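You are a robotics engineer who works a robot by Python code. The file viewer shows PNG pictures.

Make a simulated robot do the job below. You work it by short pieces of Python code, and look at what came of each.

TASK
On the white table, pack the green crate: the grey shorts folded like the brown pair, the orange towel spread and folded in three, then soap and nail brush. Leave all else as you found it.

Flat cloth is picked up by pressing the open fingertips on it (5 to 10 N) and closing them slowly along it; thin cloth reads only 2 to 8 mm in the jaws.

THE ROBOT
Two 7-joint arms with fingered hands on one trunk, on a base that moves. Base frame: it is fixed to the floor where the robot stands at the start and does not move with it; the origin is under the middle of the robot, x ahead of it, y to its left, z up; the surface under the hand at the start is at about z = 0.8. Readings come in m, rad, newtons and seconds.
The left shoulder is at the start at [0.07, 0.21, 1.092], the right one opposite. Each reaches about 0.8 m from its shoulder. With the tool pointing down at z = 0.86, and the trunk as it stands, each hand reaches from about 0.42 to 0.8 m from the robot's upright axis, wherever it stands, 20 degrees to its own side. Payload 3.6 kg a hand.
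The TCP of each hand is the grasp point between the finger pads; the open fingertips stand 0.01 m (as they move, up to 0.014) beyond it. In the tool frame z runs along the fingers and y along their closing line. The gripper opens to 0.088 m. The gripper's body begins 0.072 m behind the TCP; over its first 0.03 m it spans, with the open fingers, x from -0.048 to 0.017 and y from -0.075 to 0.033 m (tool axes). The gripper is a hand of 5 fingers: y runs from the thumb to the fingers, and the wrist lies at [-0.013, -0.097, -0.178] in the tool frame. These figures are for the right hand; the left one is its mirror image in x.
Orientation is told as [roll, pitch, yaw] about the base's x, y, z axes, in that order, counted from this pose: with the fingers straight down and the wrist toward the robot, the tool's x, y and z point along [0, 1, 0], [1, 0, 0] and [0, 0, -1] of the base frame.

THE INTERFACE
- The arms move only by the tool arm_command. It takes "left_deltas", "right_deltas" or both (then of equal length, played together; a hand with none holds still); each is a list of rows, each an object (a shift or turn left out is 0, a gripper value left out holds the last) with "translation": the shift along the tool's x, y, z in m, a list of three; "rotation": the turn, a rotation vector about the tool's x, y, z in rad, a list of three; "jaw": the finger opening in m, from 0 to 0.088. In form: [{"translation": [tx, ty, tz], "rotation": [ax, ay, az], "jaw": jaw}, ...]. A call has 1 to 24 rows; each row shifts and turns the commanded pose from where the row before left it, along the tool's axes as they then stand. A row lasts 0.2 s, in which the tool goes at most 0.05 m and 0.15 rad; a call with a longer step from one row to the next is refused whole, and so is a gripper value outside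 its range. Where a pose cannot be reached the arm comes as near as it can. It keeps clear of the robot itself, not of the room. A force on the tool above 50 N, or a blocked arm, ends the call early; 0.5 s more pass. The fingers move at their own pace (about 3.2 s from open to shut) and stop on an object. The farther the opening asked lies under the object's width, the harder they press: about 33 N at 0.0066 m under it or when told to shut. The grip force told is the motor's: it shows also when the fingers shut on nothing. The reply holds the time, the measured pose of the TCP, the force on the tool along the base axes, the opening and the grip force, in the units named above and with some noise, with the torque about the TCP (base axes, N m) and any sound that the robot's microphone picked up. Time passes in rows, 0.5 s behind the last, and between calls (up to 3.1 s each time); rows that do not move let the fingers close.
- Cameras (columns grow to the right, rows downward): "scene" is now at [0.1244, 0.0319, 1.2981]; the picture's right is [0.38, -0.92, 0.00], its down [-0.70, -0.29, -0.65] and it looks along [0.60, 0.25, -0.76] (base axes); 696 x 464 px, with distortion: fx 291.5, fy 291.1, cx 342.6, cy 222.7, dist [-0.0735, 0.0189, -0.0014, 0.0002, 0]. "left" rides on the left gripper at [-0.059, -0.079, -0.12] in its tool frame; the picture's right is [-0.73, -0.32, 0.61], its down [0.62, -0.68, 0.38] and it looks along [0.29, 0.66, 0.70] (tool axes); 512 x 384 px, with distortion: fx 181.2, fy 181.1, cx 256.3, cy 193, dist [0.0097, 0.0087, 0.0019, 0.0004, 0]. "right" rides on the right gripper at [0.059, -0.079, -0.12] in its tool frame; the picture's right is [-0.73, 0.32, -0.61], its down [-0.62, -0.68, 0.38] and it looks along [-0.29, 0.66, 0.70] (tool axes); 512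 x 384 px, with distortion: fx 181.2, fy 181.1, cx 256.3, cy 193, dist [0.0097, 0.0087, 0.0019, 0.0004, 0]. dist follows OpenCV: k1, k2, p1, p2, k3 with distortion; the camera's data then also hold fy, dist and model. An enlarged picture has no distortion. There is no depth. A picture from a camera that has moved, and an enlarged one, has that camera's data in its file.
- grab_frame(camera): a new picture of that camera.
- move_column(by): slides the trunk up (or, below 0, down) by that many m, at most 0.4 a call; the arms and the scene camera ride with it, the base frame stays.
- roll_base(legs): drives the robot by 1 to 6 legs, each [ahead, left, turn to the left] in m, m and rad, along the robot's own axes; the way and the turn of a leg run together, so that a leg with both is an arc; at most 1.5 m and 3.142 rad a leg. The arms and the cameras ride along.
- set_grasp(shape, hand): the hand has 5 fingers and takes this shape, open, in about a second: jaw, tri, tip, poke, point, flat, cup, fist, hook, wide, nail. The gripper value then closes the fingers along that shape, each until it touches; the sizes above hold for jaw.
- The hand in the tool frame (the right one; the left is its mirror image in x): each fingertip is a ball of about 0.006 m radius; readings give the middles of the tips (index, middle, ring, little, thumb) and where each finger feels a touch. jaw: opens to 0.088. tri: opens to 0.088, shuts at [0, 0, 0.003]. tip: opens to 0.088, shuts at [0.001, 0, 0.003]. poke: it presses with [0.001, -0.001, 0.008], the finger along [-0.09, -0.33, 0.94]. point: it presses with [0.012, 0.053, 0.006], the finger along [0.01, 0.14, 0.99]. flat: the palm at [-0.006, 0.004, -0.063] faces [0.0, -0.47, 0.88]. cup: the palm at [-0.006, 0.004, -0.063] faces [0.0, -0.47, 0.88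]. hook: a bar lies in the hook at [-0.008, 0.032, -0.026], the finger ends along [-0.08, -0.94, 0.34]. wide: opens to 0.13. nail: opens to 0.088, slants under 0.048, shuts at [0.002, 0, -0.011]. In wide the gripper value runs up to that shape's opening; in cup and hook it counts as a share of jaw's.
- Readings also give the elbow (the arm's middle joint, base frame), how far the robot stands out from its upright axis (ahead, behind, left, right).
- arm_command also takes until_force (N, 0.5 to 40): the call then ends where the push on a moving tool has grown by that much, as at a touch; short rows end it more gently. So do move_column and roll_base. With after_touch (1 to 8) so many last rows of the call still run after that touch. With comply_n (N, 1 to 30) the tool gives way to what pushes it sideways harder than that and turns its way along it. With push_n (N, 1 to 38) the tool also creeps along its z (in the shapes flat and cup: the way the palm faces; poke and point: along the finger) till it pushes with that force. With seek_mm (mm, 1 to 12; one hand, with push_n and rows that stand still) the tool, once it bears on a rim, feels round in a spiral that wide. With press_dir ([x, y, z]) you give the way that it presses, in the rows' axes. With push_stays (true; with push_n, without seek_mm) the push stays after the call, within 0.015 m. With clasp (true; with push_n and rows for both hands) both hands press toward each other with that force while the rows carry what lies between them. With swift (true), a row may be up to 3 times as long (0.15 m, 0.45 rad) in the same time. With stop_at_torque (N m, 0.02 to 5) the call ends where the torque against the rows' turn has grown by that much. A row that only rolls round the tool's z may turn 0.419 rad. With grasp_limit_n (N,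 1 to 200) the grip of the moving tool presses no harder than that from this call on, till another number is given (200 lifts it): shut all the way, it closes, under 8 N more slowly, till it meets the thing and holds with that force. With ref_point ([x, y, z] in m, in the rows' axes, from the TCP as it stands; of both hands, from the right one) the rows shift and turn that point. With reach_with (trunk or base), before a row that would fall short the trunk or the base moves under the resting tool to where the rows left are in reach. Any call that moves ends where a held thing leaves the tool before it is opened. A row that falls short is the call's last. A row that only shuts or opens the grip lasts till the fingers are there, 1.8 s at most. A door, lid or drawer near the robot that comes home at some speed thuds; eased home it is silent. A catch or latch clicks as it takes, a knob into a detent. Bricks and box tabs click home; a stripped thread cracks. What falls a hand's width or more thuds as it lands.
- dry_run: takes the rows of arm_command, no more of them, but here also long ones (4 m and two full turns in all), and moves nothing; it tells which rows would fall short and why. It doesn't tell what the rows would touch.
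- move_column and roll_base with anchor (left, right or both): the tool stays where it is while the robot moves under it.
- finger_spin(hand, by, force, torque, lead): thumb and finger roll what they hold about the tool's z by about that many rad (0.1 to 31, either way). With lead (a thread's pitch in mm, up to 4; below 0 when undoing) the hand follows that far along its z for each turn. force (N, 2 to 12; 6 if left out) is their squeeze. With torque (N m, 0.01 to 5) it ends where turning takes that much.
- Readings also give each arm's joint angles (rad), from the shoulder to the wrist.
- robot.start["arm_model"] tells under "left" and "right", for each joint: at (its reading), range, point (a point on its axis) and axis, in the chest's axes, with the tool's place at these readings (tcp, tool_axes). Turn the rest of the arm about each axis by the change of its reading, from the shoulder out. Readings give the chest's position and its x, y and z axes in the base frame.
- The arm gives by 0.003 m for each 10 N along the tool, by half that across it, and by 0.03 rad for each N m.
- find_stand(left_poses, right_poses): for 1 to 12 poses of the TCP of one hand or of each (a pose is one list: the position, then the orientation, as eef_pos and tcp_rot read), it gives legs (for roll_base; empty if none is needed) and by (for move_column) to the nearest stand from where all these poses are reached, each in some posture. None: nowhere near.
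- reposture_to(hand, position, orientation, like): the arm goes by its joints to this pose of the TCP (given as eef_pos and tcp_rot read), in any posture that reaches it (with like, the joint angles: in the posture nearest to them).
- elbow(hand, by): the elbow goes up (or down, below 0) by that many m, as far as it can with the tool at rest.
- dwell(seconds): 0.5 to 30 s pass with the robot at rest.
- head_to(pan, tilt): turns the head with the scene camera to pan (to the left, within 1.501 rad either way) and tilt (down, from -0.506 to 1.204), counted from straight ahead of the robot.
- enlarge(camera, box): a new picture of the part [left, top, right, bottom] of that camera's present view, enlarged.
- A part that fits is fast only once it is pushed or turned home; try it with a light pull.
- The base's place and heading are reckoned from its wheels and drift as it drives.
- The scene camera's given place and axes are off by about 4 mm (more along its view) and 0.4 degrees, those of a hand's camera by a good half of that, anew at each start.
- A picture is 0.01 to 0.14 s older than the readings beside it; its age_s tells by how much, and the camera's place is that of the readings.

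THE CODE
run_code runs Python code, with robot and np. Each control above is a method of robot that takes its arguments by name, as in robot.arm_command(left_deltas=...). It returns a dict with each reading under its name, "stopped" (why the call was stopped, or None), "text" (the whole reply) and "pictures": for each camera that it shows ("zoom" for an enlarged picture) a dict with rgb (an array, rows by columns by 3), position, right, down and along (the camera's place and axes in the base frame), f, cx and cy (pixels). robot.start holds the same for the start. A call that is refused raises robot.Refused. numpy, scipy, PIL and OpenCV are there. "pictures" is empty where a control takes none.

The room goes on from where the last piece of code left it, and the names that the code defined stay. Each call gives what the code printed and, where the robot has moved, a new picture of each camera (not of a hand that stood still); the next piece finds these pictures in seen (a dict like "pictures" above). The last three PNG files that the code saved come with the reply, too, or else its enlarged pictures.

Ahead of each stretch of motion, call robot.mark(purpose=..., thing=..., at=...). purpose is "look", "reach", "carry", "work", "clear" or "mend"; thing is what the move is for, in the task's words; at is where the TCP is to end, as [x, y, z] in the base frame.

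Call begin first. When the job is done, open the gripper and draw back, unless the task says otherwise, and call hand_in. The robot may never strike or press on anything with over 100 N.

Request:
begin()

```text
The code runs in /workdir/runs/start0.
time: 0.0
left_eef_pos: [0.371, 0.4314, 1.0481]
left_tcp_rot: [0.0, -0.002, 0.0]
left_wrist_force: [0.0, 0.0, 0.0]
left_ft_torque: [0.0, 0.0, 0.0]
left_finger_gap: 0.0877
left_gripper_force: 0.1
left_shape: jaw
left_fingertips: [[-0.0049, 0.049, 0.0021], [0.0083, 0.0505, 0.0023], [0.0231, 0.0509, 0.0004], [0.0357, 0.0484, -0.0157], [-0.0001, -0.0498, 0.001]]
left_joint angles: [0.803, 2.117, -0.604, 2.15, 1.862, -0.955, 0.272]
left_elbow: [-0.018, 0.481, 1.21]
right_eef_pos: [0.4749, -0.0029, 1.1339]
right_tcp_rot: [0.004, 0.002, -0.002]
right_wrist_force: [0.0, 0.0, 0.0]
right_ft_torque: [0.0, 0.0, 0.0]
right_finger_gap: 0.0877
right_gripper_force: 0.0
right_shape: jaw
right_fingertips: [[0.0053, 0.0488, 0.002], [-0.0091, 0.0493, 0.0028], [-0.0235, 0.0498, -0.0002], [-0.0356, 0.0483, -0.0161], [0.0003, -0.0501, 0.0012]]
right_joint angles: [2.573, 0.304, -2.019, 1.772, -1.283, 1.185, -1.803]
right_elbow: [0.243, -0.277, 1.338]
trunk travel left (down, up): [-0.627, 0.313]
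robot x, y, heading: [0.0024, 0.0026, -0.001]
stands out: [0.54, 0.27, 0.55, 0.34]
chest position: [0.0017, 0.0015, 1.0915]
chest axes: [[1.0, 0.0, -0.0016], [0.0, 1.0, -0.0014], [0.0016, 0.0014, 1.0]]
head pan, tilt: [0.394, 0.86]
at 0 s; pictures: scene, right, left
```

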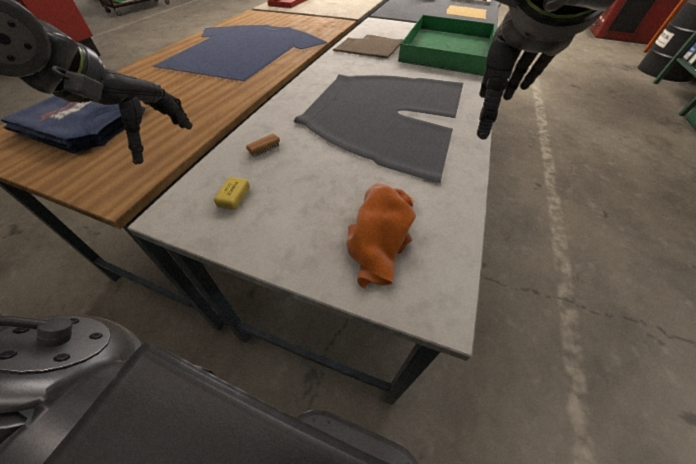

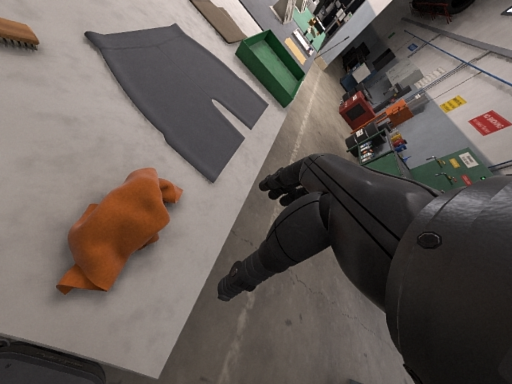

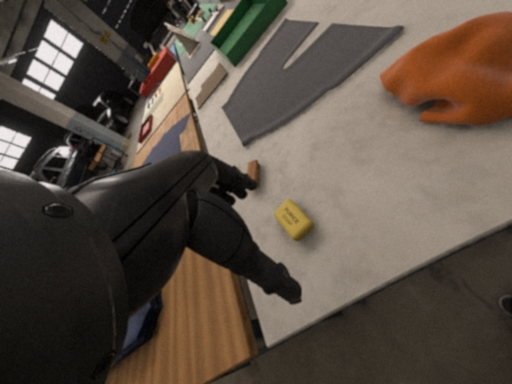

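```python
import numpy as np, cv2, json
from PIL import Image
S=robot.start
print(S.keys())
for k,v in S['pictures'].items():
    print(k,{a:(b if a!='rgb' else b.shape) for a,b in v.items()})
print(S['arm_model'])
r=robot.enlarge(camera='scene',box=[300,0,520,110])
print(r['text'])
r2=robot.enlarge(camera='scene',box=[270,50,500,200])
r3=robot.enlarge(camera='scene',box=[190,120,450,300])
```

```text
dict_keys(['stopped', 'text', 'time', 'left_eef_pos', 'left_tcp_rot', 'left_wrist_force', 'left_ft_torque', 'left_finger_gap', 'left_gripper_force', 'left_shape', 'left_fingertips', 'left_joint angles', 'left_elbow', 'right_eef_pos', 'right_tcp_rot', 'right_wrist_force', 'right_ft_torque', 'right_finger_gap', 'right_gripper_force', 'right_shape', 'right_fingertips', 'right_joint angles', 'right_elbow', 'trunk travel left (down, up)', 'robot x, y, heading', 'stands out', 'chest position', 'chest axes', 'head pan, tilt', 'pictures', 'arm_model'])
scene {'position': array([0.1244, 0.0319, 1.2981]), 'right': array([ 3.844e-01, -9.232e-01,  7.000e-04]), 'down': array([-0.7013, -0.2925, -0.6501]), 'along': array([ 0.6004,  0.2494, -0.7598]), 'f': 291.5, 'cx': 342.6, 'cy': 222.7, 'fy': 291.1, 'dist': array([-0.0735,  0.0189, -0.0014,  0.0002,  0.    ]), 'model': 'radial', 'age_s': 0.055, 'rgb': (464, 696, 3)}
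right {'position': array([0.3956, 0.0557, 1.2557]), 'right': array([ 0.3212, -0.7287,  0.6049]), 'down': array([-0.6832, -0.6206, -0.3849]), 'along': array([ 0.6558, -0.2897, -0.6972]), 'f': 181.2, 'cx': 256.3, 'cy': 193.0, 'fy': 181.1, 'dist': array([0.0097, 0.0087, 0.0019, 0.0004, 0.    ]), 'model': 'radial', 'age_s': 0.029, 'rgb': (384, 512, 3)}
left {'position': array([0.291 , 0.3719, 1.1691]), 'right': array([-0.3227, -0.7267, -0.6065]), 'down': array([-0.6795,  0.624 , -0.386 ]), 'along': array([ 0.6589,  0.2875, -0.6951]), 'f': 181.2, 'cx': 256.3, 'cy': 193.0, 'fy': 181.1, 'dist': array([0.0097, 0.0087, 0.0019, 0.0004, 0.    ]), 'model': 'radial', 'age_s': 0.041, 'rgb': (384, 512, 3)}
{'left': {'at': [0.80215, 2.11674, -0.60458, 2.14955, 1.86296, -0.95539, 0.27297], 'range': [[-1.15192, 2.96706], [-0.40143, 2.56563], [-2.56563, 2.56563], [0.03491, 2.51327], [-2.86234, 2.86234], [-1.41372, 1.41372], [-3.00197, 3.00197]], 'point': [[0.0683, 0.1408, 0.0004], [0.0683, 0.2088, 0.0005], [0.0339, 0.2874, 0.0338], [-0.0196, 0.4794, 0.1189], [0.0769, 0.4843, 0.1333], [0.27, 0.4407, 0.1365], [0.3033, 0.4408, 0.0927]], 'axis': [[0.0, -1.0, -0.0014], [0.6941, -0.001, 0.7199], [0.3738, -0.8542, -0.3615], [0.1117, 0.4284, -0.8966], [-0.9753, 0.2204, -0.0162], [-0.2148, -0.9626, -0.1654], [-0.6055, -0.0017, 0.7958]], 'slides': [False, False, False, False, False, False, False], 'tcp': [0.3677, 0.4285, -0.0409], 'tool_axes': [[0.0002, 1.0, 0.0022], [1.0, -0.0002, 0.0046], [0.0046, 0.0022, -1.0]]}, 'right': {'at': [2.57192, 0.30421, -2.01865, 1.77133, -1.28299, 1.18595, -1.8031], 'range': [[-1.15192, 2.96706], [-0.40143, 2.56563], [-2.56563, 2.56563], [0.03491, 2.51327], [-2.86234, 2.86234], [-1.41372, 1.41372], [-3.00197, 3.00197]], 'point': [[0.0683, -0.1439, 0.0], [0.0683, -0.2118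, 0.0], [0.1155, -0.2395, 0.0739], [0.2406, -0.279, 0.2464], [0.2953, -0.1985, 0.254], [0.3741, -0.0198, 0.2215], [0.4073, -0.0195, 0.1777]], 'axis': [[0.0, -1.0, -0.0014], [0.8429, 0.0008, -0.538], [0.5133, -0.3007, 0.8038], [-0.69, 0.4123, 0.5949], [0.3978, 0.9026, -0.1642], [-0.7756, 0.2353, -0.5857], [0.6036, 0.0049, -0.7973]], 'slides': [False, False, False, False, False, False, False], 'tcp': [0.4714, -0.006, 0.044], 'tool_axes': [[0.0012, 1.0, 0.0071], [1.0, -0.0013, 0.0022], [0.0022, 0.0071, -1.0]]}}
3.00 times; it has an f, cx and cy of its own
at 0 s; pictures: 002_zoom.png, 003_zoom.png, 004_zoom.png
```

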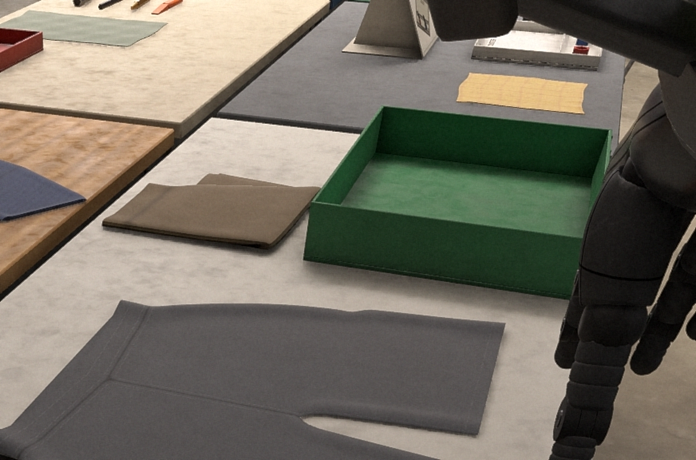

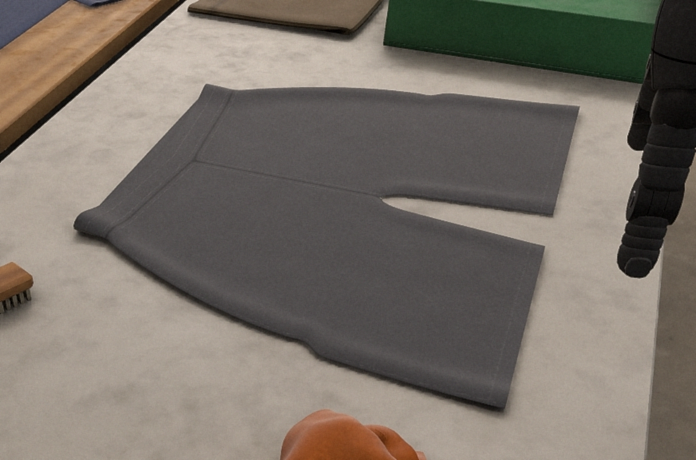

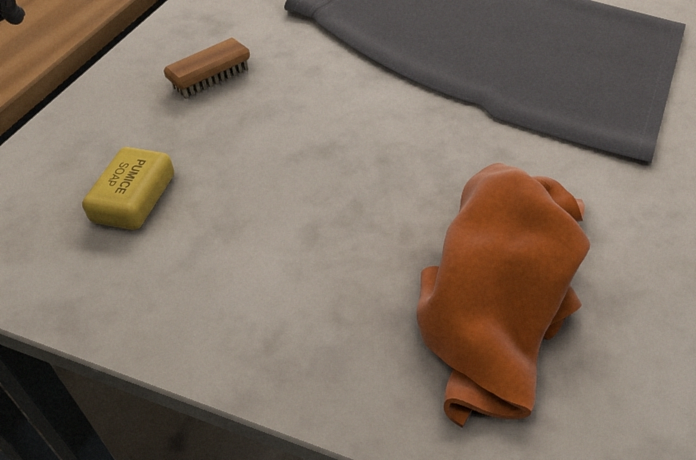

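```python
def ray(cam,u,v):
    K=np.array([[cam['f'],0,cam['cx']],[0,cam.get('fy',cam['f']),cam['cy']],[0,0,1.]])
    d=np.array(cam.get('dist',np.zeros(5)),float) if cam.get('dist',None) is not None else np.zeros(5)
    p=cv2.undistortPointsIter(np.array([[[u,v]]],float),K,d,None,None,(3,100,1e-9))[0,0]
    w=p[0]*np.array(cam['right'])+p[1]*np.array(cam['down'])+np.array(cam['along'])
    return np.array(cam['position']),w/np.linalg.norm(w)
def onz(cam,u,v,z=0.8):
    o,w=ray(cam,u,v); return o+w*(z-o[2])/w[2]
def proj(cam,P):
    P=np.atleast_2d(np.array(P,float))-np.array(cam['position'])
    c=np.stack([P@np.array(cam['right']),P@np.array(cam['down']),P@np.array(cam['along'])],-1)
    x=c[:,0]/c[:,2];y=c[:,1]/c[:,2]
    d=cam.get('dist',None)
    if d is not None:
        k1,k2,p1,p2,k3=d; r2=x*x+y*y; g=1+k1*r2+k2*r2*r2+k3*r2**3
        x,y=x*g+2*p1*x*y+p2*(r2+2*x*x), y*g+p1*(r2+2*y*y)+2*p2*x*y
    uv=np.stack([cam['f']*x+cam['cx'],cam.get('fy',cam['f'])*y+cam['cy']],-1)
    uv[c[:,2]<=0.01]=-1e4
    return uv
def tri(obs):
    A=np.zeros((3,3));b=np.zeros(3);R=[]
    for cam,u,v in obs:
        o,w=ray(cam,u,v);M=np.eye(3)-np.outer(w,w);A+=M;b+=M@o;R.append((o,M))
    p=np.linalg.solve(A,b)
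    return p,[round(float(np.linalg.norm(M@(p-o))),4) for o,M in R]
def topmap(cam,xr,yr,z=0.8,res=0.001,name=None,grid=0.05,gain=1.0):
    # picture: up = +x, left = +y
    xs=np.arange(xr[1],xr[0],-res);ys=np.arange(yr[1],yr[0],-res)
    X,Y=np.meshgrid(xs,ys,indexing='ij')
    uv=proj(cam,np.stack([X.ravel(),Y.ravel(),np.full(X.size,z)],-1)).astype(np.float32)
    im=cv2.remap(np.ascontiguousarray(cam['rgb']),uv[:,0].reshape(X.shape),uv[:,1].reshape(X.shape),cv2.INTER_CUBIC)
    im=np.clip(im.astype(float)*gain,0,255).astype(np.uint8)
    if grid:
        ov=im.copy()
        for x in np.arange(np.ceil(xr[0]/grid)*grid,xr[1],grid):
            r=int(round((xr[1]-x)/res));cv2.line(ov,(0,r),(im.shape[1],r),(0,255,255),1)
        for y in np.arange(np.ceil(yr[0]/grid)*grid,yr[1],grid):
            c=int(round((yr[1]-y)/res));cv2.line(ov,(c,0),(c,im.shape[0]),(0,255,255),1)
        im=cv2.addWeighted(ov,0.25,im,0.75,0)
        for x in np.arange(np.ceil(xr[0]/grid)*grid,xr[1],grid):
            r=int(round((xr[1]-x)/res));cv2.putText(im,'%.2f'%x,(2,r-2),0,0.38,(255,255,0),1)
        for y in np.arange(np.ceil(yr[0]/grid)*grid,yr[1],grid):
            c=int(round((yr[1]-y)/res));cv2.putText(im,'%.2f'%y,(c+1,im.shape[0]-4),0,0.38,(255,255,0),1)
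    if name: Image.fromarray(im).save(name)
    return im
sc=S['pictures']['scene'];rc=S['pictures']['right'];lc=S['pictures']['left']
print('corner R',tri([(sc,472,356),(rc,158,378)]))
print('corner L',tri([(sc,126,228),(lc,267,346)]))
print('shorts hem',tri([(sc,441,182),(rc,213,182),(lc,403,27)]))
print('shorts waist',tri([(sc,294,120),(rc,85,34),(lc,244,145)]))
topmap(sc,(0.25,1.75),(-0.25,0.8),res=0.0015,name='a.png',grid=0.1)
z=robot.enlarge(camera='scene',box=[325,20,415,70])['pictures']['zoom']
Image.fromarray(z['rgb']).save('b.png')
topmap(z,(1.2,1.75),(0.3,0.8),res=0.0007,name='c.png',grid=0.1,gain=1.4)
```

```text
corner R (array([ 0.33325486, -0.1143437 ,  0.79758577]), [0.0003, 0.0003])
corner L (array([0.31364911, 0.64231192, 0.80153012]), [0.0045, 0.0045])
shorts hem (array([0.72462466, 0.01381253, 0.8168735 ]), [0.0016, 0.003, 0.0021])
shorts waist (array([0.83269443, 0.48256146, 0.82368426]), [0.0071, 0.0051, 0.0032])
at 0 s; pictures: a.png, b.png, c.png
```

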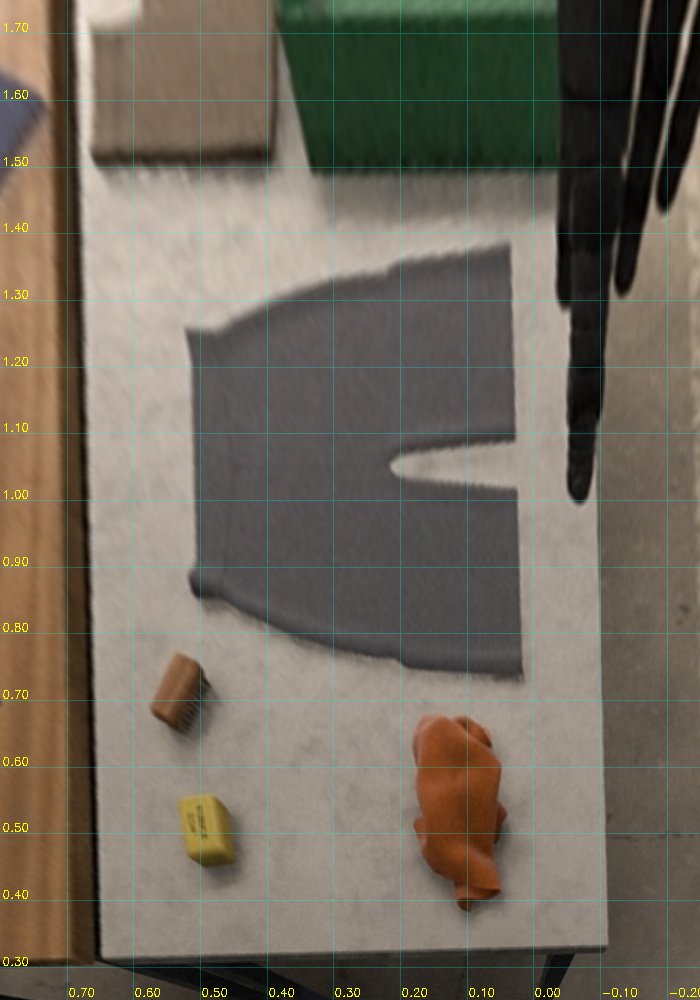

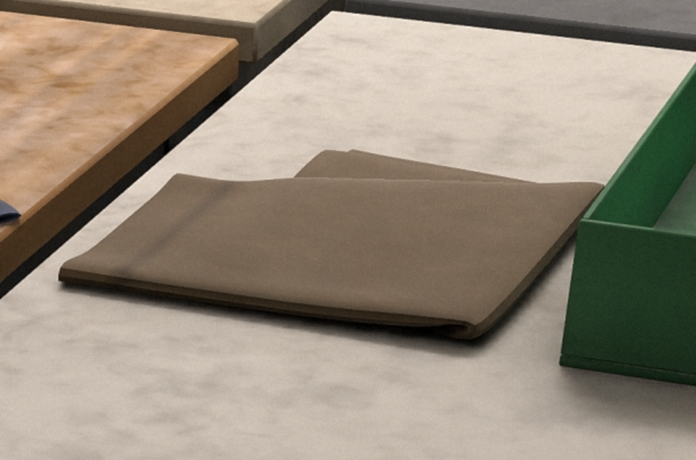

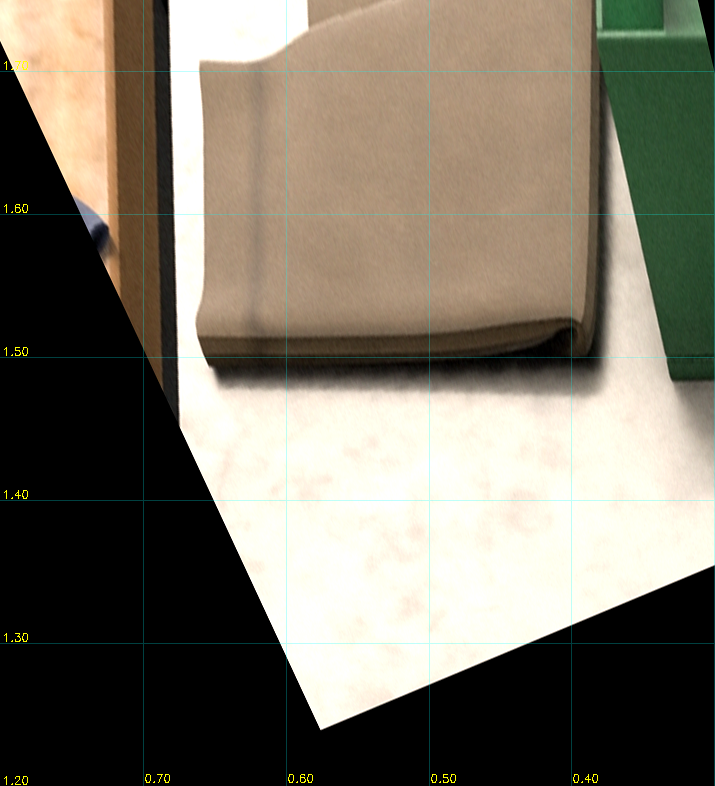

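```python
topmap(z,(1.42,2.0),(0.3,0.75),z=0.81,res=0.0007,name='a.png',grid=0.05,gain=1.4)
z2=robot.enlarge(camera='scene',box=[330,30,385,66])['pictures']['zoom']
Image.fromarray(np.clip(z2['rgb']*1.8,0,255).astype(np.uint8)).save('b.png')
z3=robot.enlarge(camera='scene',box=[360,25,415,62])['pictures']['zoom']
Image.fromarray(np.clip(z3['rgb']*1.8,0,255).astype(np.uint8)).save('c.png')
```

```text
at 0 s; pictures: a.png, b.png, c.png
```

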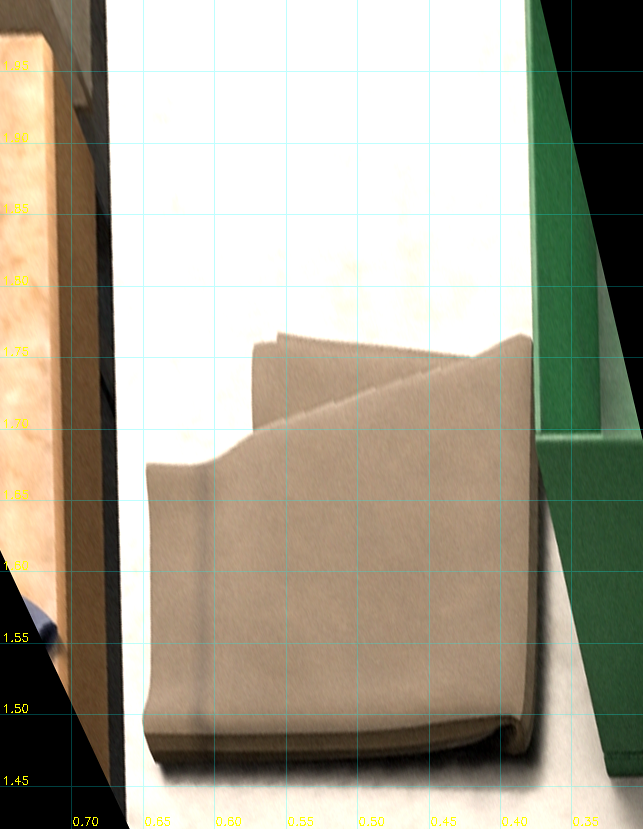

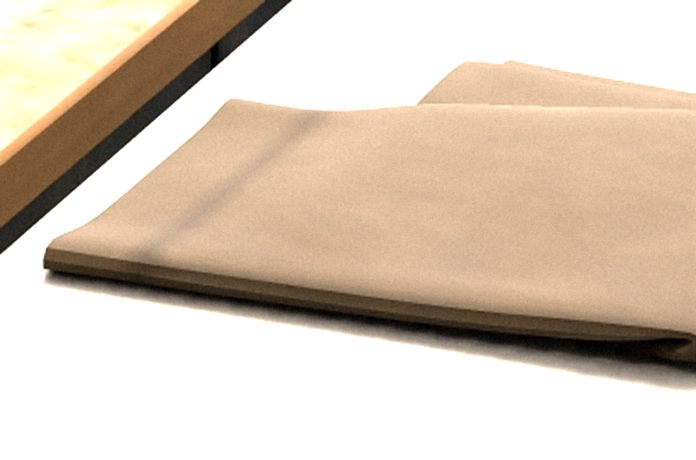

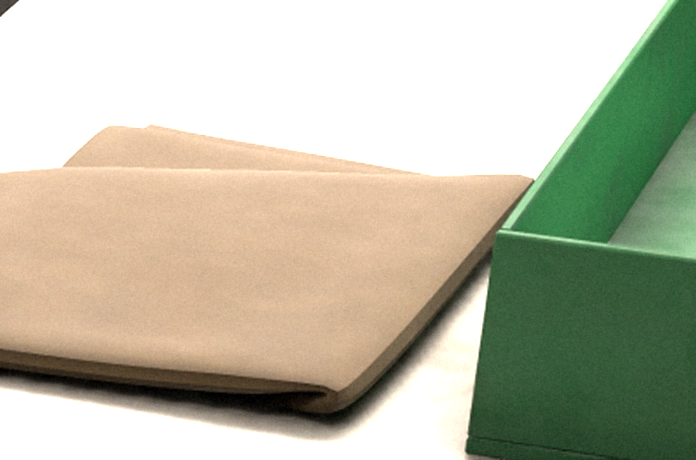

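```python
a=topmap(sc,(-0.5,2.5),(-1.5,0.9),z=0.0,res=0.005,grid=0.25,gain=1.5)
b=topmap(rc,(-0.5,2.5),(-1.5,0.9),z=0.0,res=0.005,grid=0.25,gain=1.5)
Image.fromarray(np.hstack([a,b])).save('a.png')
zc=r['pictures']['zoom']
print('crate bottom near-left',onz(zc,304,259,0.8))
for zz in (0.87,0.88,0.89):
    print(zz,[onz(zc,u,v,zz).round(3).tolist() for u,v in [(311,202),(384,106),(612,129)]])
print('table far-left',onz(zc,213,118,0.8))
for zz in (0.2,0.3,0.4): print(zz,[onz(sc,u,v,zz).round(3).tolist() for u,v in [(305,412),(415,455),(400,442)]])
zz=robot.enlarge(camera='scene',box=[200,260,500,460])['pictures']['zoom']
Image.fromarray(np.clip(zz['rgb']*2.0,0,255).astype(np.uint8)).save('b.png')
zz=robot.enlarge(camera='right',box=[0,280,200,384])['pictures']['zoom']
Image.fromarray(np.clip(zz['rgb']*2.0,0,255).astype(np.uint8)).save('c.png')
print(robot.find_stand(left_poses=[[0.87,0.49,0.81,0,0,1.57],[1.24,0.49,0.81,0,0,1.57]],right_poses=[[0.76,0.04,0.81,0,0,1.57],[1.36,0.05,0.81,0,0,1.57]]))
```

```text
crate bottom near-left [1.48781529 0.32992522 0.8       ]
0.87 [[1.498, 0.333, 0.87], [2.018, 0.342, 0.87], [2.028, -0.036, 0.87]]
0.88 [[1.466, 0.326, 0.88], [1.974, 0.334, 0.88], [1.984, -0.035, 0.88]]
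0.89 [[1.434, 0.319, 0.89], [1.93, 0.327, 0.89], [1.939, -0.033, 0.89]]
table far-left [2.11157098 0.68689094 0.8       ]
0.2 [[0.195, 0.193, 0.2], [0.219, -0.167, 0.2], [0.234, -0.116, 0.2]]
0.3 [[0.189, 0.178, 0.3], [0.21, -0.149, 0.3], [0.224, -0.102, 0.3]]
0.4 [[0.182, 0.164, 0.4], [0.202, -0.131, 0.4], [0.214, -0.089, 0.4]]
{'stopped': None, 'text': 'legs: None\nby: None', 'legs': None, 'by': None, 'pictures': {}}
at 0 s; pictures: scene, a.png, b.png, c.png
```

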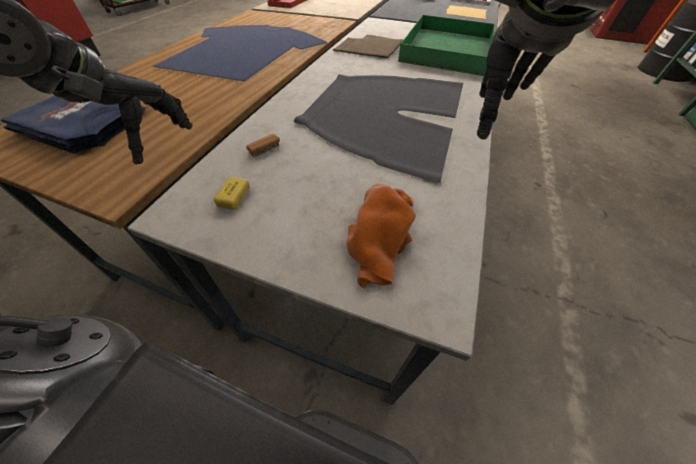

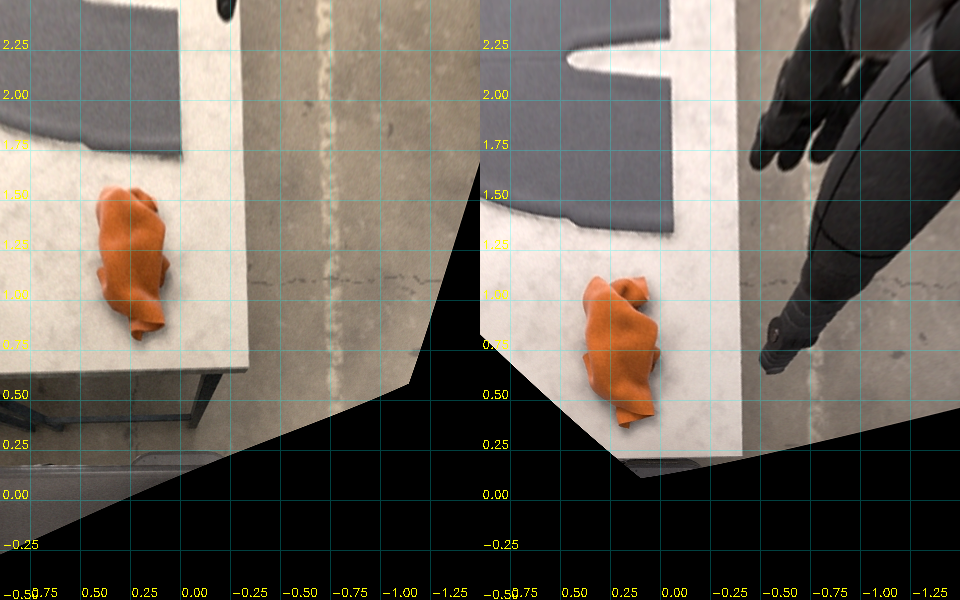

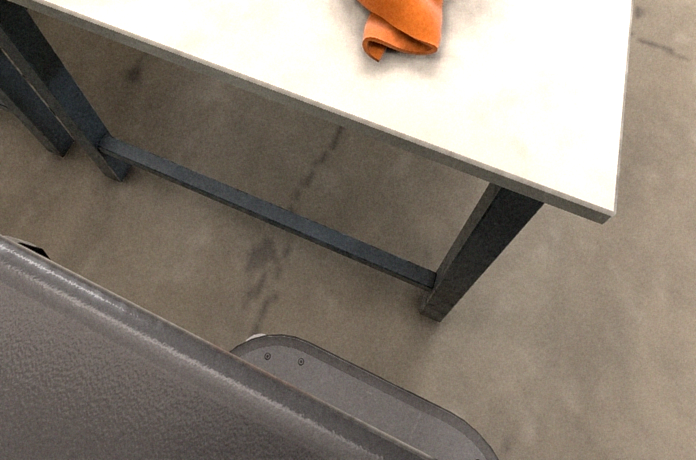

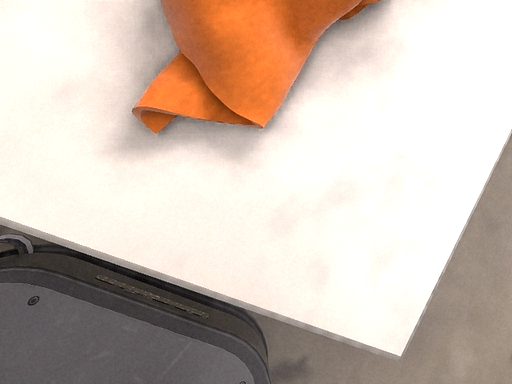

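```python
from scipy.spatial.transform import Rotation as Rot, Slerp
from scipy.optimize import least_squares
AM=S['arm_model']
R0=np.array([[0,1,0],[1,0,0],[0,0,-1.]]).T
def rpy2R(r): return Rot.from_euler('xyz',r).as_matrix()@R0
def R2rpy(R): return Rot.from_matrix(R@R0.T).as_euler('xyz')
print(np.array(AM['right']['tool_axes']).round(3), rpy2R(S['right_tcp_rot']).T.round(3))
def rod(a,t):
    K=np.array([[0,-a[2],a[1]],[a[2],0,-a[0]],[-a[1],a[0],0]]);return np.eye(3)+np.sin(t)*K+(1-np.cos(t))*K@K
_AM={h:dict(at=np.array(AM[h]['at']),p=np.array(AM[h]['point']),a=np.array(AM[h]['axis'])/np.linalg.norm(AM[h]['axis'],axis=1)[:,None],
     tcp=np.array(AM[h]['tcp']),R=Rot.from_matrix(np.array(AM[h]['tool_axes']).T).as_matrix(),rng=np.array(AM[h]['range'])) for h in AM}
def fk(h,q):
    m=_AM[h];R=np.eye(3);t=np.zeros(3);pts=[];ax=[]
    for i in range(7):
        pts.append(R@m['p'][i]+t);ax.append(R@m['a'][i])
        Ri=rod(m['a'][i],q[i]-m['at'][i]);t=t+R@(m['p'][i]-Ri@m['p'][i]);R=R@Ri
    return R@m['tcp']+t,R@m['R'],np.array(pts),np.array(ax)
def ik(h,p,R,q0=None,marg=0.08,it=80):
    m=_AM[h];lo=m['rng'][:,0]+marg;hi=m['rng'][:,1]-marg
    q=np.clip(np.array(m['at'] if q0 is None else q0,float),lo,hi)
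    for k in range(it):
        P,Q,pts,ax=fk(h,q)
        e=np.r_[p-P,0.3*Rot.from_matrix(R@Q.T).as_rotvec()]
        if np.linalg.norm(e)<2e-4:break
        J=np.vstack([np.cross(ax,P-pts).T,0.3*ax.T])
        w=np.ones(7)
        for _ in range(3):
            Jw=J*w;dq=w*(Jw.T@np.linalg.solve(Jw@Jw.T+1e-3*np.eye(6),e))
            bad=((q>=hi-1e-6)&(dq>0))|((q<=lo+1e-6)&(dq<0))
            if not bad.any():break
            w[bad]=0
        s=min(1,0.3/(np.abs(dq).max()+1e-9));q=np.clip(q+s*dq,lo,hi)
    return q,float(np.linalg.norm(e))
for h in ('left','right'):
    P,Q,pts,ax=fk(h,S[h+'_joint angles']);print(h,P.round(3),np.linalg.norm(pts[3]-pts[1]),np.linalg.norm(pts[5]-pts[3]),(Q.T@(pts[5]-P)).round(3))
zs=r2['pictures']['zoom']
for n,(u,v) in dict(waistN=(76,226),waistF=(206,85),hemFo=(579,107),hemFi=(553,214),hemNi=(545,246),hemNo=(505,408),crotch=(382,199)).items():
    print(n,onz(zs,u,v,0.81).round(3))
# reach table (robot-relative), tool down at z=0.805 for two trunk heights
for ch in (1.09,1.02):
  print('chest',ch)
  for yaw in (-0.8,-0.4,0,0.4):
    row=[]
    for y in (0.5,0.35,0.2,0.05,-0.1):
        ok=[x for x in np.arange(0.2,0.86,0.02) if ik('left',np.array([x,y,0.805-ch]),rpy2R([0,0,yaw]))[1]<1e-3]
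        row.append((y,round(min(ok),2),round(max(ok),2)) if ok else (y,))
    print(yaw,row)
```

```text
[[ 0.001  1.     0.007]
 [ 1.    -0.001  0.002]
 [ 0.002  0.007 -1.   ]] [[ 0.002  1.     0.004]
 [ 1.    -0.002 -0.002]
 [-0.002  0.004 -1.   ]]
left [ 0.368  0.429 -0.04 ] 0.3081709446280296 0.2927039652275533 [ 0.013 -0.097 -0.178]
right [ 0.471 -0.006  0.044] 0.3080845510070248 0.29262074433270197 [-0.013 -0.097 -0.178]
waistN [0.844 0.497 0.81 ]
waistF [1.229 0.509 0.81 ]
hemFo [1.355 0.033 0.81 ]
hemFi [1.068 0.025 0.81 ]
hemNi [0.999 0.023 0.81 ]
hemNo [0.727 0.016 0.81 ]
crotch [1.027 0.207 0.81 ]
chest 1.09
-0.8 [(0.5, np.float64(0.2), np.float64(0.58)), (0.35, np.float64(0.22), np.float64(0.66)), (0.2, np.float64(0.36), np.float64(0.7)), (0.05, np.float64(0.36), np.float64(0.7)), (-0.1, np.float64(0.2), np.float64(0.66))]
-0.4 [(0.5, np.float64(0.2), np.float64(0.62)), (0.35, np.float64(0.3), np.float64(0.7)), (0.2, np.float64(0.4), np.float64(0.74)), (0.05, np.float64(0.38), np.float64(0.72)), (-0.1, np.float64(0.26), np.float64(0.26))]
0 [(0.5, np.float64(0.2), np.float64(0.66)), (0.35, np.float64(0.36), np.float64(0.72)), (0.2, np.float64(0.42), np.float64(0.74)), (0.05, np.float64(0.36), np.float64(0.4)), (-0.1,)]
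0.4 [(0.5, np.float64(0.2), np.float64(0.68)), (0.35, np.float64(0.38), np.float64(0.74)), (0.2, np.float64(0.4), np.float64(0.58)), (0.05,), (-0.1,)]
chest 1.02
-0.8 [(0.5, np.float64(0.2), np.float64(0.58)), (0.35, np.float64(0.28), np.float64(0.68)), (0.2, np.float64(0.38), np.float64(0.72)), (0.05, np.float64(0.38), np.float64(0.72)), (-0.1,)]
-0.4 [(0.5, np.float64(0.2), np.float64(0.64)), (0.35, np.float64(0.34), np.float64(0.72)), (0.2, np.float64(0.42), np.float64(0.74)), (0.05,), (-0.1,)]
0 [(0.5, np.float64(0.2), np.float64(0.68)), (0.35, np.float64(0.38), np.float64(0.74)), (0.2, np.float64(0.44), np.float64(0.58)), (0.05,), (-0.1,)]
0.4 [(0.5, np.float64(0.22), np.float64(0.7)), (0.35, np.float64(0.4), np.float64(0.64)), (0.2, np.float64(0.42), np.float64(0.54)), (0.05,), (-0.1,)]
at 0 s; pictures: none, as the robot has not moved
```

```python
def Rz(a): return Rot.from_euler('z',a).as_matrix()
def Ry(a): return Rot.from_euler('y',a).as_matrix()
def Rx(a): return Rot.from_euler('x',a).as_matrix()
# analytic 7-dof IK over the elbow swivel
def _zero(h):
    m=_AM[h];P,Q,pts,ax=fk(h,np.zeros(7));return P,Q,pts,ax
for h in ('left','right'):
    P,Q,pts,ax=_zero(h);print(h,P.round(3),'\n',pts.round(3),'\n',ax.round(3),'\n',Q.round(3))
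```

```text
left [ 0.04   0.197 -0.798] 
 [[ 0.068  0.141  0.   ]
 [ 0.068  0.209  0.   ]
 [ 0.068  0.209 -0.092]
 [ 0.098  0.209 -0.306]
 [ 0.069  0.209 -0.4  ]
 [ 0.069  0.21  -0.598]
 [ 0.069  0.21  -0.653]] 
 [[ 0.    -1.    -0.001]
 [ 1.     0.     0.001]
 [-0.001 -0.001  1.   ]
 [ 0.    -1.    -0.001]
 [-0.001 -0.001  1.   ]
 [ 0.    -1.    -0.001]
 [-0.001 -0.001  1.   ]] 
 [[-0.     0.799 -0.601]
 [ 1.     0.001  0.001]
 [ 0.001 -0.601 -0.799]]
right [ 0.04  -0.198 -0.798] 
 [[ 0.068 -0.144  0.   ]
 [ 0.068 -0.212 -0.   ]
 [ 0.068 -0.212 -0.092]
 [ 0.098 -0.211 -0.307]
 [ 0.069 -0.211 -0.4  ]
 [ 0.069 -0.211 -0.598]
 [ 0.069 -0.211 -0.653]] 
 [[ 0.    -1.    -0.001]
 [-1.     0.    -0.002]
 [ 0.002  0.001 -1.   ]
 [-0.    -1.    -0.001]
 [ 0.002  0.001 -1.   ]
 [ 0.    -1.    -0.001]
 [ 0.002  0.001 -1.   ]] 
 [[-0.     0.8   -0.601]
 [ 1.     0.001  0.001]
 [ 0.001 -0.601 -0.8  ]]
at 0 s; pictures: none, as the robot has not moved
```

```python
_Z={h:_zero(h) for h in ('left','right')}
def ikall(h,p,R,n=48):
    P0,Q0,pts,ax=_Z[h];sg=1 if h=='left' else -1
    Sh=np.array([0.0683,0.2088 if sg>0 else -0.2118,0]);off=np.array([0.013*sg,-0.097,-0.178])
    W=p+R@off;d=W-Sh;D=np.linalg.norm(d)
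    u=np.array([0.03,0,-0.3066]);f=np.array([-0.0295,0,-0.2912]);lu=np.linalg.norm(u);lf=np.linalg.norm(f)
    c=(D*D-lu*lu-lf*lf)/(2*lu*lf)
    if abs(c)>=1:return np.zeros((0,7)),np.zeros((0,3)),W
    q4=np.arccos(c)+np.arctan2(0.03,0.3066)+np.arctan2(0.0295,0.2912)
    R4=Ry(-q4);w0=u+R4@f
    a=Rot.align_vectors([d/D],[w0/np.linalg.norm(w0)])[0].as_matrix()
    psi=np.linspace(-np.pi,np.pi,n,endpoint=False)
    Rs=Rot.from_rotvec(psi[:,None]*(d/D)).as_matrix()@a
    e=Rot.from_matrix(Rs).as_euler('YXZ');E=Sh+Rs@u
    Rw=np.swapaxes(Rs@R4,1,2)@(R@Q0.T)
    g=Rot.from_matrix(Rw).as_euler('ZYZ')
    out=[];El=[]
    wrap=lambda x:(x+np.pi)%(2*np.pi)-np.pi
    for ee in (e,np.stack([e[:,0]+np.pi,np.pi-e[:,1],e[:,2]+np.pi],1)):
        for gg in (g,np.stack([g[:,0]+np.pi,-g[:,1],g[:,2]+np.pi],1)):
            out.append(wrap(np.stack([-ee[:,0],sg*ee[:,1],sg*ee[:,2],np.full(n,q4),sg*gg[:,0],-gg[:,1],sg*gg[:,2]],1)));El.append(E)
    return np.vstack(out),np.vstack(El),W
import warnings;warnings.filterwarnings('ignore')
for h in ('left','right'):
    P,Q,_,_=fk(h,S[h+'_joint angles']);qs,E,W=ikall(h,P,Q,720)
    i=np.argmin(np.abs(qs-S[h+'_joint angles']).sum(1));print(qs[i].round(2),S[h+'_joint angles'])
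```

```text
[ 0.81  2.12 -0.6   2.15  1.87 -0.96  0.27] [0.803, 2.117, -0.604, 2.15, 1.862, -0.955, 0.272]
[ 2.58  0.31 -2.02  1.78 -1.28  1.19 -1.8 ] [2.573, 0.304, -2.019, 1.772, -1.283, 1.185, -1.803]
at 0 s; pictures: none, as the robot has not moved
```

```python
def boxd(P,lo,hi):
    return np.linalg.norm(np.maximum(np.maximum(lo-P,P-hi),0),axis=-1)
def score(h,pw,Rw,stand,chz=1.09,n=36,ret=False):
    bx,by,hd=stand;Rb=Rz(hd)
    p=Rb.T@(np.array(pw)-[bx,by,chz]);R=Rb.T@Rw
    qs,E,W=ikall(h,p,R,n)
    if len(qs)==0:return (-1,None) if ret else -1
    rng=_AM[h]['rng'];m=np.minimum(qs-rng[:,0],rng[:,1]-qs);m[:,3]=np.minimum(rng[3,1]-qs[:,3],qs[:,3]-0.25)
    m=m.min(1)
    lo=np.array([-0.12,-0.14,-0.6]);hi=np.array([0.13,0.14,0.06])
    cl=np.min([boxd(E+(W-E)*t,lo,hi) for t in (0,0.33,0.66,1)],0)-0.06
    m=np.minimum(m,cl*8);m=np.minimum(m,(E[:,2]+chz-0.9)*5)
    i=np.argmax(m)
    return (m[i],qs[i],E[i]) if ret else m[i]
def HR(yaw,tilt=0): # world yaw of closing line (thumb->fingers); tilt about base y
    return Ry(tilt)@rpy2R([0,0,yaw])
d2r=np.pi/180
W0=[1.19,0.465,0.805];W1=[0.88,0.46,0.825];H0=[1.315,0.075,0.805];H1=[0.765,0.06,0.825]
import itertools,time
t0=time.time()
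for nm,(Wp,Hp,tl) in dict(start=(W0,H0,0),end=(W1,H1,-35*d2r)).items():
  print(nm)
  for hw,hh in (('left','right'),('right','left')):
    for yw,yh in itertools.product((0,45,90,135,180),(0,45,90,135,180)):
        best=(-9,)
        for hd in (range(30,100,15) if hw=='left' else range(90,160,15)):
            by=-0.29-0.04*abs(np.sin(2*hd*d2r))
            for bx in np.arange(0.55,1.6,0.075):
                st=(bx,by,hd*d2r)
                s=score(hw,Wp,HR(yw*d2r,tl),st,n=24)
                if s<=best[0] or s<0:continue
                s=min(s,score(hh,Hp,HR(yh*d2r,tl),st,n=24))
                if s>best[0]:best=(round(s,2),hd,round(bx,2))
        if best[0]>0.05:print(' waist hand',hw,'yaws',yw,yh,best)
print(time.time()-t0)
```

```text
start
 waist hand left yaws 0 90 (np.float64(0.16), 30, np.float64(1.15))
 waist hand left yaws 0 135 (np.float64(0.16), 30, np.float64(1.15))
 waist hand left yaws 45 0 (np.float64(0.09), 45, np.float64(1.0))
 waist hand left yaws 45 45 (np.float64(0.31), 45, np.float64(1.0))
 waist hand left yaws 45 90 (np.float64(0.53), 45, np.float64(1.07))
 waist hand left yaws 45 135 (np.float64(0.61), 45, np.float64(1.07))
 waist hand left yaws 45 180 (np.float64(0.5), 60, np.float64(1.22))
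 waist hand left yaws 90 0 (np.float64(0.13), 60, np.float64(1.07))
 waist hand left yaws 90 45 (np.float64(0.31), 45, np.float64(1.0))
 waist hand left yaws 90 90 (np.float64(0.48), 45, np.float64(1.07))
 waist hand left yaws 90 135 (np.float64(0.56), 60, np.float64(1.15))
 waist hand left yaws 90 180 (np.float64(0.58), 75, np.float64(1.3))
 waist hand left yaws 135 45 (np.float64(0.2), 30, np.float64(1.0))
 waist hand left yaws 135 90 (np.float64(0.37), 45, np.float64(1.15))
 waist hand left yaws 135 135 (np.float64(0.45), 45, np.float64(1.15))
 waist hand left yaws 135 180 (np.float64(0.39), 60, np.float64(1.3))
 waist hand left yaws 180 135 (np.float64(0.06), 30, np.float64(1.22))
 waist hand right yaws 45 45 (np.float64(0.1), 135, np.float64(1.3))
 waist hand right yaws 90 0 (np.float64(0.29), 120, np.float64(1.3))
 waist hand right yaws 90 45 (np.float64(0.29), 135, np.float64(1.37))
 waist hand right yaws 90 90 (np.float64(0.17), 135, np.float64(1.37))
 waist hand right yaws 135 0 (np.float64(0.14), 135, np.float64(1.37))
 waist hand right yaws 135 45 (np.float64(0.29), 135, np.float64(1.37))
 waist hand right yaws 135 90 (np.float64(0.17), 135, np.float64(1.37))
end
 waist hand left yaws 45 135 (np.float64(0.16), 45, np.float64(0.62))
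 waist hand left yaws 45 180 (np.float64(0.06), 45, np.float64(0.62))
 waist hand left yaws 90 135 (np.float64(0.17), 75, np.float64(0.77))
 waist hand left yaws 90 180 (np.float64(0.24), 75, np.float64(0.77))
 waist hand left yaws 135 135 (np.float64(0.11), 30, np.float64(0.55))
 waist hand right yaws 45 0 (np.float64(0.39), 120, np.float64(0.7))
 waist hand right yaws 45 45 (np.float64(0.39), 120, np.float64(0.7))
 waist hand right yaws 45 90 (np.float64(0.4), 150, np.float64(0.92))
 waist hand right yaws 45 135 (np.float64(0.32), 135, np.float64(0.85))
 waist hand right yaws 45 180 (np.float64(0.14), 120, np.float64(0.77))
 waist hand right yaws 90 0 (np.float64(0.39), 105, np.float64(0.62))
 waist hand right yaws 90 45 (np.float64(0.39), 105, np.float64(0.62))
 waist hand right yaws 90 90 (np.float64(0.44), 150, np.float64(1.0))
 waist hand right yaws 90 135 (np.float64(0.38), 150, np.float64(1.07))
 waist hand right yaws 90 180 (np.float64(0.3), 105, np.float64(0.77))
 waist hand right yaws 135 0 (np.float64(0.43), 120, np.float64(0.77))
 waist hand right yaws 135 45 (np.float64(0.51), 135, np.float64(0.85))
 waist hand right yaws 135 90 (np.float64(0.5), 135, np.float64(0.85))
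 waist hand right yaws 135 135 (np.float64(0.45), 135, np.float64(0.92))
 waist hand right yaws 135 180 (np.float64(0.3), 120, np.float64(0.85))
 waist hand right yaws 180 45 (np.float64(0.19), 150, np.float64(0.85))
 waist hand right yaws 180 90 (np.float64(0.19), 150, np.float64(0.85))
 waist hand right yaws 180 135 (np.float64(0.14), 150, np.float64(0.92))
1.179495096206665
at 0 s; pictures: none, as the robot has not moved
```

```python
robot.mark(purpose='look',thing='the aisle beside the white table',at=S['right_eef_pos'])
last=robot.head_to(pan=-1.1,tilt=0.86)
print(last['text'])
```

```text
time: 2.0
left_eef_pos: [0.3709, 0.4316, 1.0483]
left_tcp_rot: [-0.002, 0.0, 0.0]
left_wrist_force: [0.5, 0.2, 0.5]
left_ft_torque: [-0.01, 0.1, -0.02]
left_finger_gap: 0.0877
left_gripper_force: 0.0
left_shape: jaw
left_fingertips: [[-0.0049, 0.049, 0.0021], [0.0083, 0.0505, 0.0023], [0.0231, 0.0509, 0.0004], [0.0357, 0.0484, -0.0157], [-0.0001, -0.0498, 0.001]]
left_joint angles: [0.803, 2.117, -0.604, 2.147, 1.866, -0.958, 0.271]
left_elbow: [-0.018, 0.481, 1.21]
right_eef_pos: [0.475, -0.003, 1.134]
right_tcp_rot: [0.004, 0.002, -0.002]
right_wrist_force: [0.1, 0.4, 0.3]
right_ft_torque: [-0.06, 0.05, -0.06]
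right_finger_gap: 0.0877
right_gripper_force: 0.0
right_shape: jaw
right_fingertips: [[0.0053, 0.0488, 0.002], [-0.0091, 0.0493, 0.0028], [-0.0235, 0.0498, -0.0002], [-0.0356, 0.0483, -0.0161], [0.0003, -0.0501, 0.0012]]
right_joint angles: [2.571, 0.304, -2.018, 1.77, -1.283, 1.189, -1.805]
right_elbow: [0.243, -0.277, 1.338]
trunk travel left (down, up): [-0.627, 0.313]
robot x, y, heading: [0.0024, 0.0026, -0.001]
stands out: [0.54, 0.27, 0.55, 0.34]
chest position: [0.0017, 0.0015, 1.0915]
chest axes: [[1.0, 0.0, -0.0015], [0.0, 1.0, -0.0014], [0.0015, 0.0014, 1.0]]
head pan, tilt: [-1.098, 0.86]
at 2 s; pictures: scene
```

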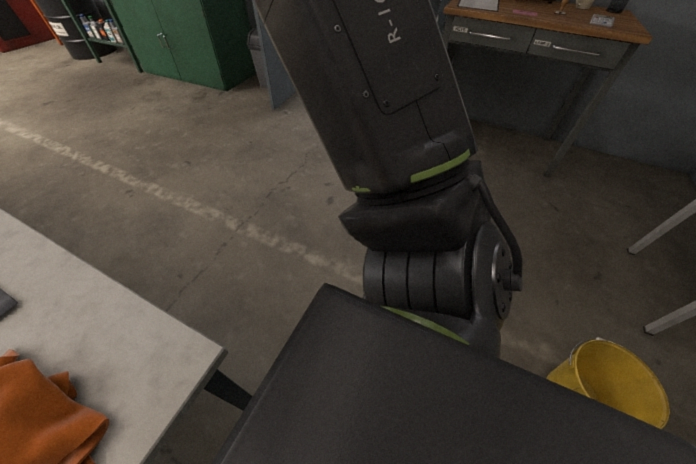

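```python
s2=seen['scene']
a=topmap(s2,(-1.0,2.5),(-2.8,0.3),z=0.0,res=0.005,grid=0.25,gain=1.6,name='a.png')
for z_ in (0,0.2,0.25,0.3):
    print(z_,[onz(s2,u,v,z_).round(3).tolist() for u,v in [(575,355),(600,340),(668,410),(640,365),(548,377)]])
print([onz(s2,u,v,0).round(3).tolist() for u,v in [(630,252),(647,332),(548,175)]])
zz=robot.enlarge(camera='scene',box=[500,290,696,440])['pictures']['zoom']
Image.fromarray(np.clip(zz['rgb']*1.6,0,255).astype(np.uint8)).save('b.png')
print(s2['position'],[onz(s2,326,284,z_).round(3) for z_ in (1.12,1.15,1.18)])
```

```text
0 [[-0.665, -0.845, 0.0], [-0.773, -0.969, 0.0], [-1.004, -0.776, 0.0], [-0.929, -0.924, 0.0], [-0.559, -0.695, 0.0]]
0.2 [[-0.549, -0.725, 0.2], [-0.64, -0.83, 0.2], [-0.836, -0.667, 0.2], [-0.773, -0.792, 0.2], [-0.459, -0.599, 0.2]]
0.25 [[-0.52, -0.695, 0.25], [-0.607, -0.795, 0.25], [-0.794, -0.64, 0.25], [-0.734, -0.759, 0.25], [-0.435, -0.575, 0.25]]
0.3 [[-0.491, -0.665, 0.3], [-0.574, -0.761, 0.3], [-0.752, -0.612, 0.3], [-0.694, -0.726, 0.3], [-0.41, -0.55, 0.3]]
[[-0.97, -1.615, 0.0], [-0.982, -1.11, 0.0], [-0.505, -2.132, 0.0]]
[ 0.0877 -0.0681  1.2983] [array([ 0.142, -0.15 ,  1.12 ]), array([ 0.133, -0.136,  1.15 ]), array([ 0.124, -0.123,  1.18 ])]
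at 2 s; pictures: a.png, b.png
```

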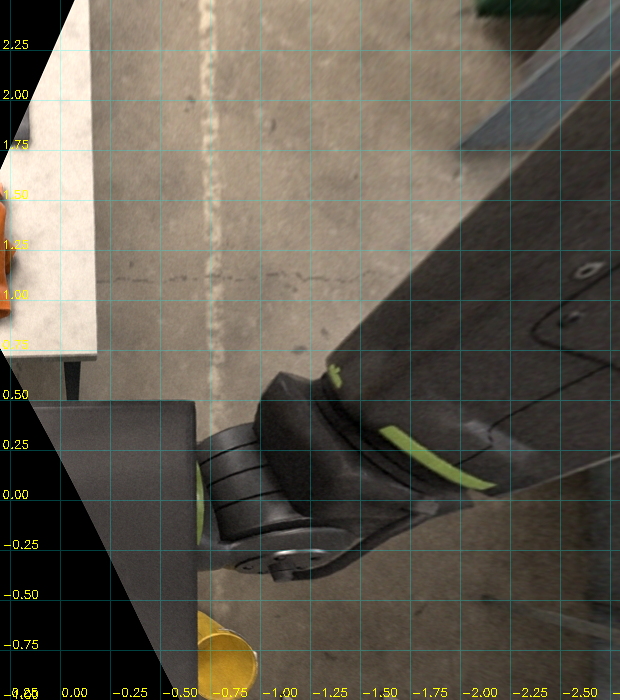

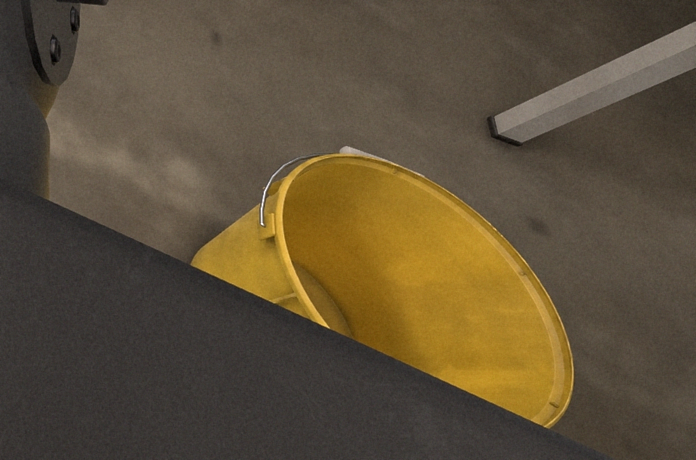

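```python
def edge_y(x): return -0.114+0.025*(x-0.33)
def ymax(x,hd,c=0.03): return edge_y(x)-c-(0.13*abs(np.sin(hd))+0.14*abs(np.cos(hd)))
def foldpose(phi,c,r,y,yaw,tend):
    return np.array([c+r*np.cos(phi),y,0.805+r*0.95*np.sin(phi)+0.02*phi/np.pi]),HR(yaw,tend*phi/np.pi)
t0=time.time()
for hw,hh,yws,yhs,hds in (('left','right',(45,65,90),(135,160,180),range(30,100,10)),('right','left',(90,115,135),(0,20,45),range(90,160,10))):
  for yw,yh in itertools.product(yws,yhs):
    out=[]
    for phis in ((0,35,70),(110,145,180)):
        res=[]
        for hd in hds:
            for bx in np.arange(0.55,1.5,0.05):
                st=(bx,ymax(bx,hd*d2r),hd*d2r);s=9
                for ph in phis:
                    s=min(s,score(hw,*foldpose(ph*d2r,1.035,0.155,0.46,yw*d2r,-30*d2r),st,n=24))
                    if s<0.1:break
                    s=min(s,score(hh,*foldpose(ph*d2r,1.04,0.275,0.075,yh*d2r,-30*d2r),st,n=24))
                    if s<0.1:break
                if s>0.1:res.append((round(float(s),2),hd,round(float(bx),2)))
        out.append(res)
    if out[0] and out[1]:
        b=max(((min(a[0],c[0])-0.6*abs(a[2]-c[2]),a,c) for a in out[0] for c in out[1]))
        print(hw,yw,yh,'bestA',max(out[0]),'bestB',max(out[1]),'pair',b[1:])
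print(time.time()-t0)
```

```text
left 65 135 bestA (0.48, 50, 1.0) bestB (0.12, 60, 0.75) pair ((0.23, 30, 0.9), (0.12, 60, 0.75))
left 65 160 bestA (0.46, 70, 1.15) bestB (0.13, 60, 0.75) pair ((0.25, 40, 0.95), (0.12, 90, 0.9))
left 65 180 bestA (0.4, 80, 1.2) bestB (0.12, 90, 0.9) pair ((0.22, 50, 1.0), (0.1, 90, 0.95))
left 90 160 bestA (0.45, 70, 1.15) bestB (0.13, 90, 0.9) pair ((0.25, 40, 0.95), (0.13, 90, 0.9))
left 90 180 bestA (0.4, 80, 1.2) bestB (0.13, 90, 0.9) pair ((0.22, 50, 1.0), (0.13, 90, 0.9))
right 90 0 bestA (0.22, 90, 1.05) bestB (0.33, 90, 0.7) pair ((0.22, 90, 1.05), (0.21, 130, 0.95))
right 90 20 bestA (0.21, 90, 1.05) bestB (0.32, 100, 0.75) pair ((0.21, 90, 1.05), (0.25, 140, 1.0))
right 90 45 bestA (0.18, 140, 1.35) bestB (0.31, 140, 1.0) pair ((0.13, 100, 1.1), (0.12, 150, 1.1))
right 115 0 bestA (0.22, 90, 1.05) bestB (0.39, 100, 0.75) pair ((0.22, 90, 1.05), (0.29, 120, 0.95))
right 115 20 bestA (0.21, 130, 1.3) bestB (0.34, 110, 0.85) pair ((0.21, 90, 1.05), (0.28, 130, 1.0))
right 115 45 bestA (0.23, 130, 1.3) bestB (0.36, 140, 1.05) pair ((0.13, 100, 1.1), (0.12, 150, 1.1))
right 135 0 bestA (0.13, 110, 1.15) bestB (0.35, 120, 0.9) pair ((0.13, 110, 1.15), (0.13, 130, 1.0))
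right 135 20 bestA (0.16, 110, 1.15) bestB (0.37, 130, 0.95) pair ((0.16, 110, 1.15), (0.25, 140, 1.0))
right 135 45 bestA (0.18, 140, 1.35) bestB (0.4, 140, 1.05) pair ((0.13, 110, 1.15), (0.12, 150, 1.1))
3.122238874435425
at 2 s; pictures: none, as the robot has not moved
```

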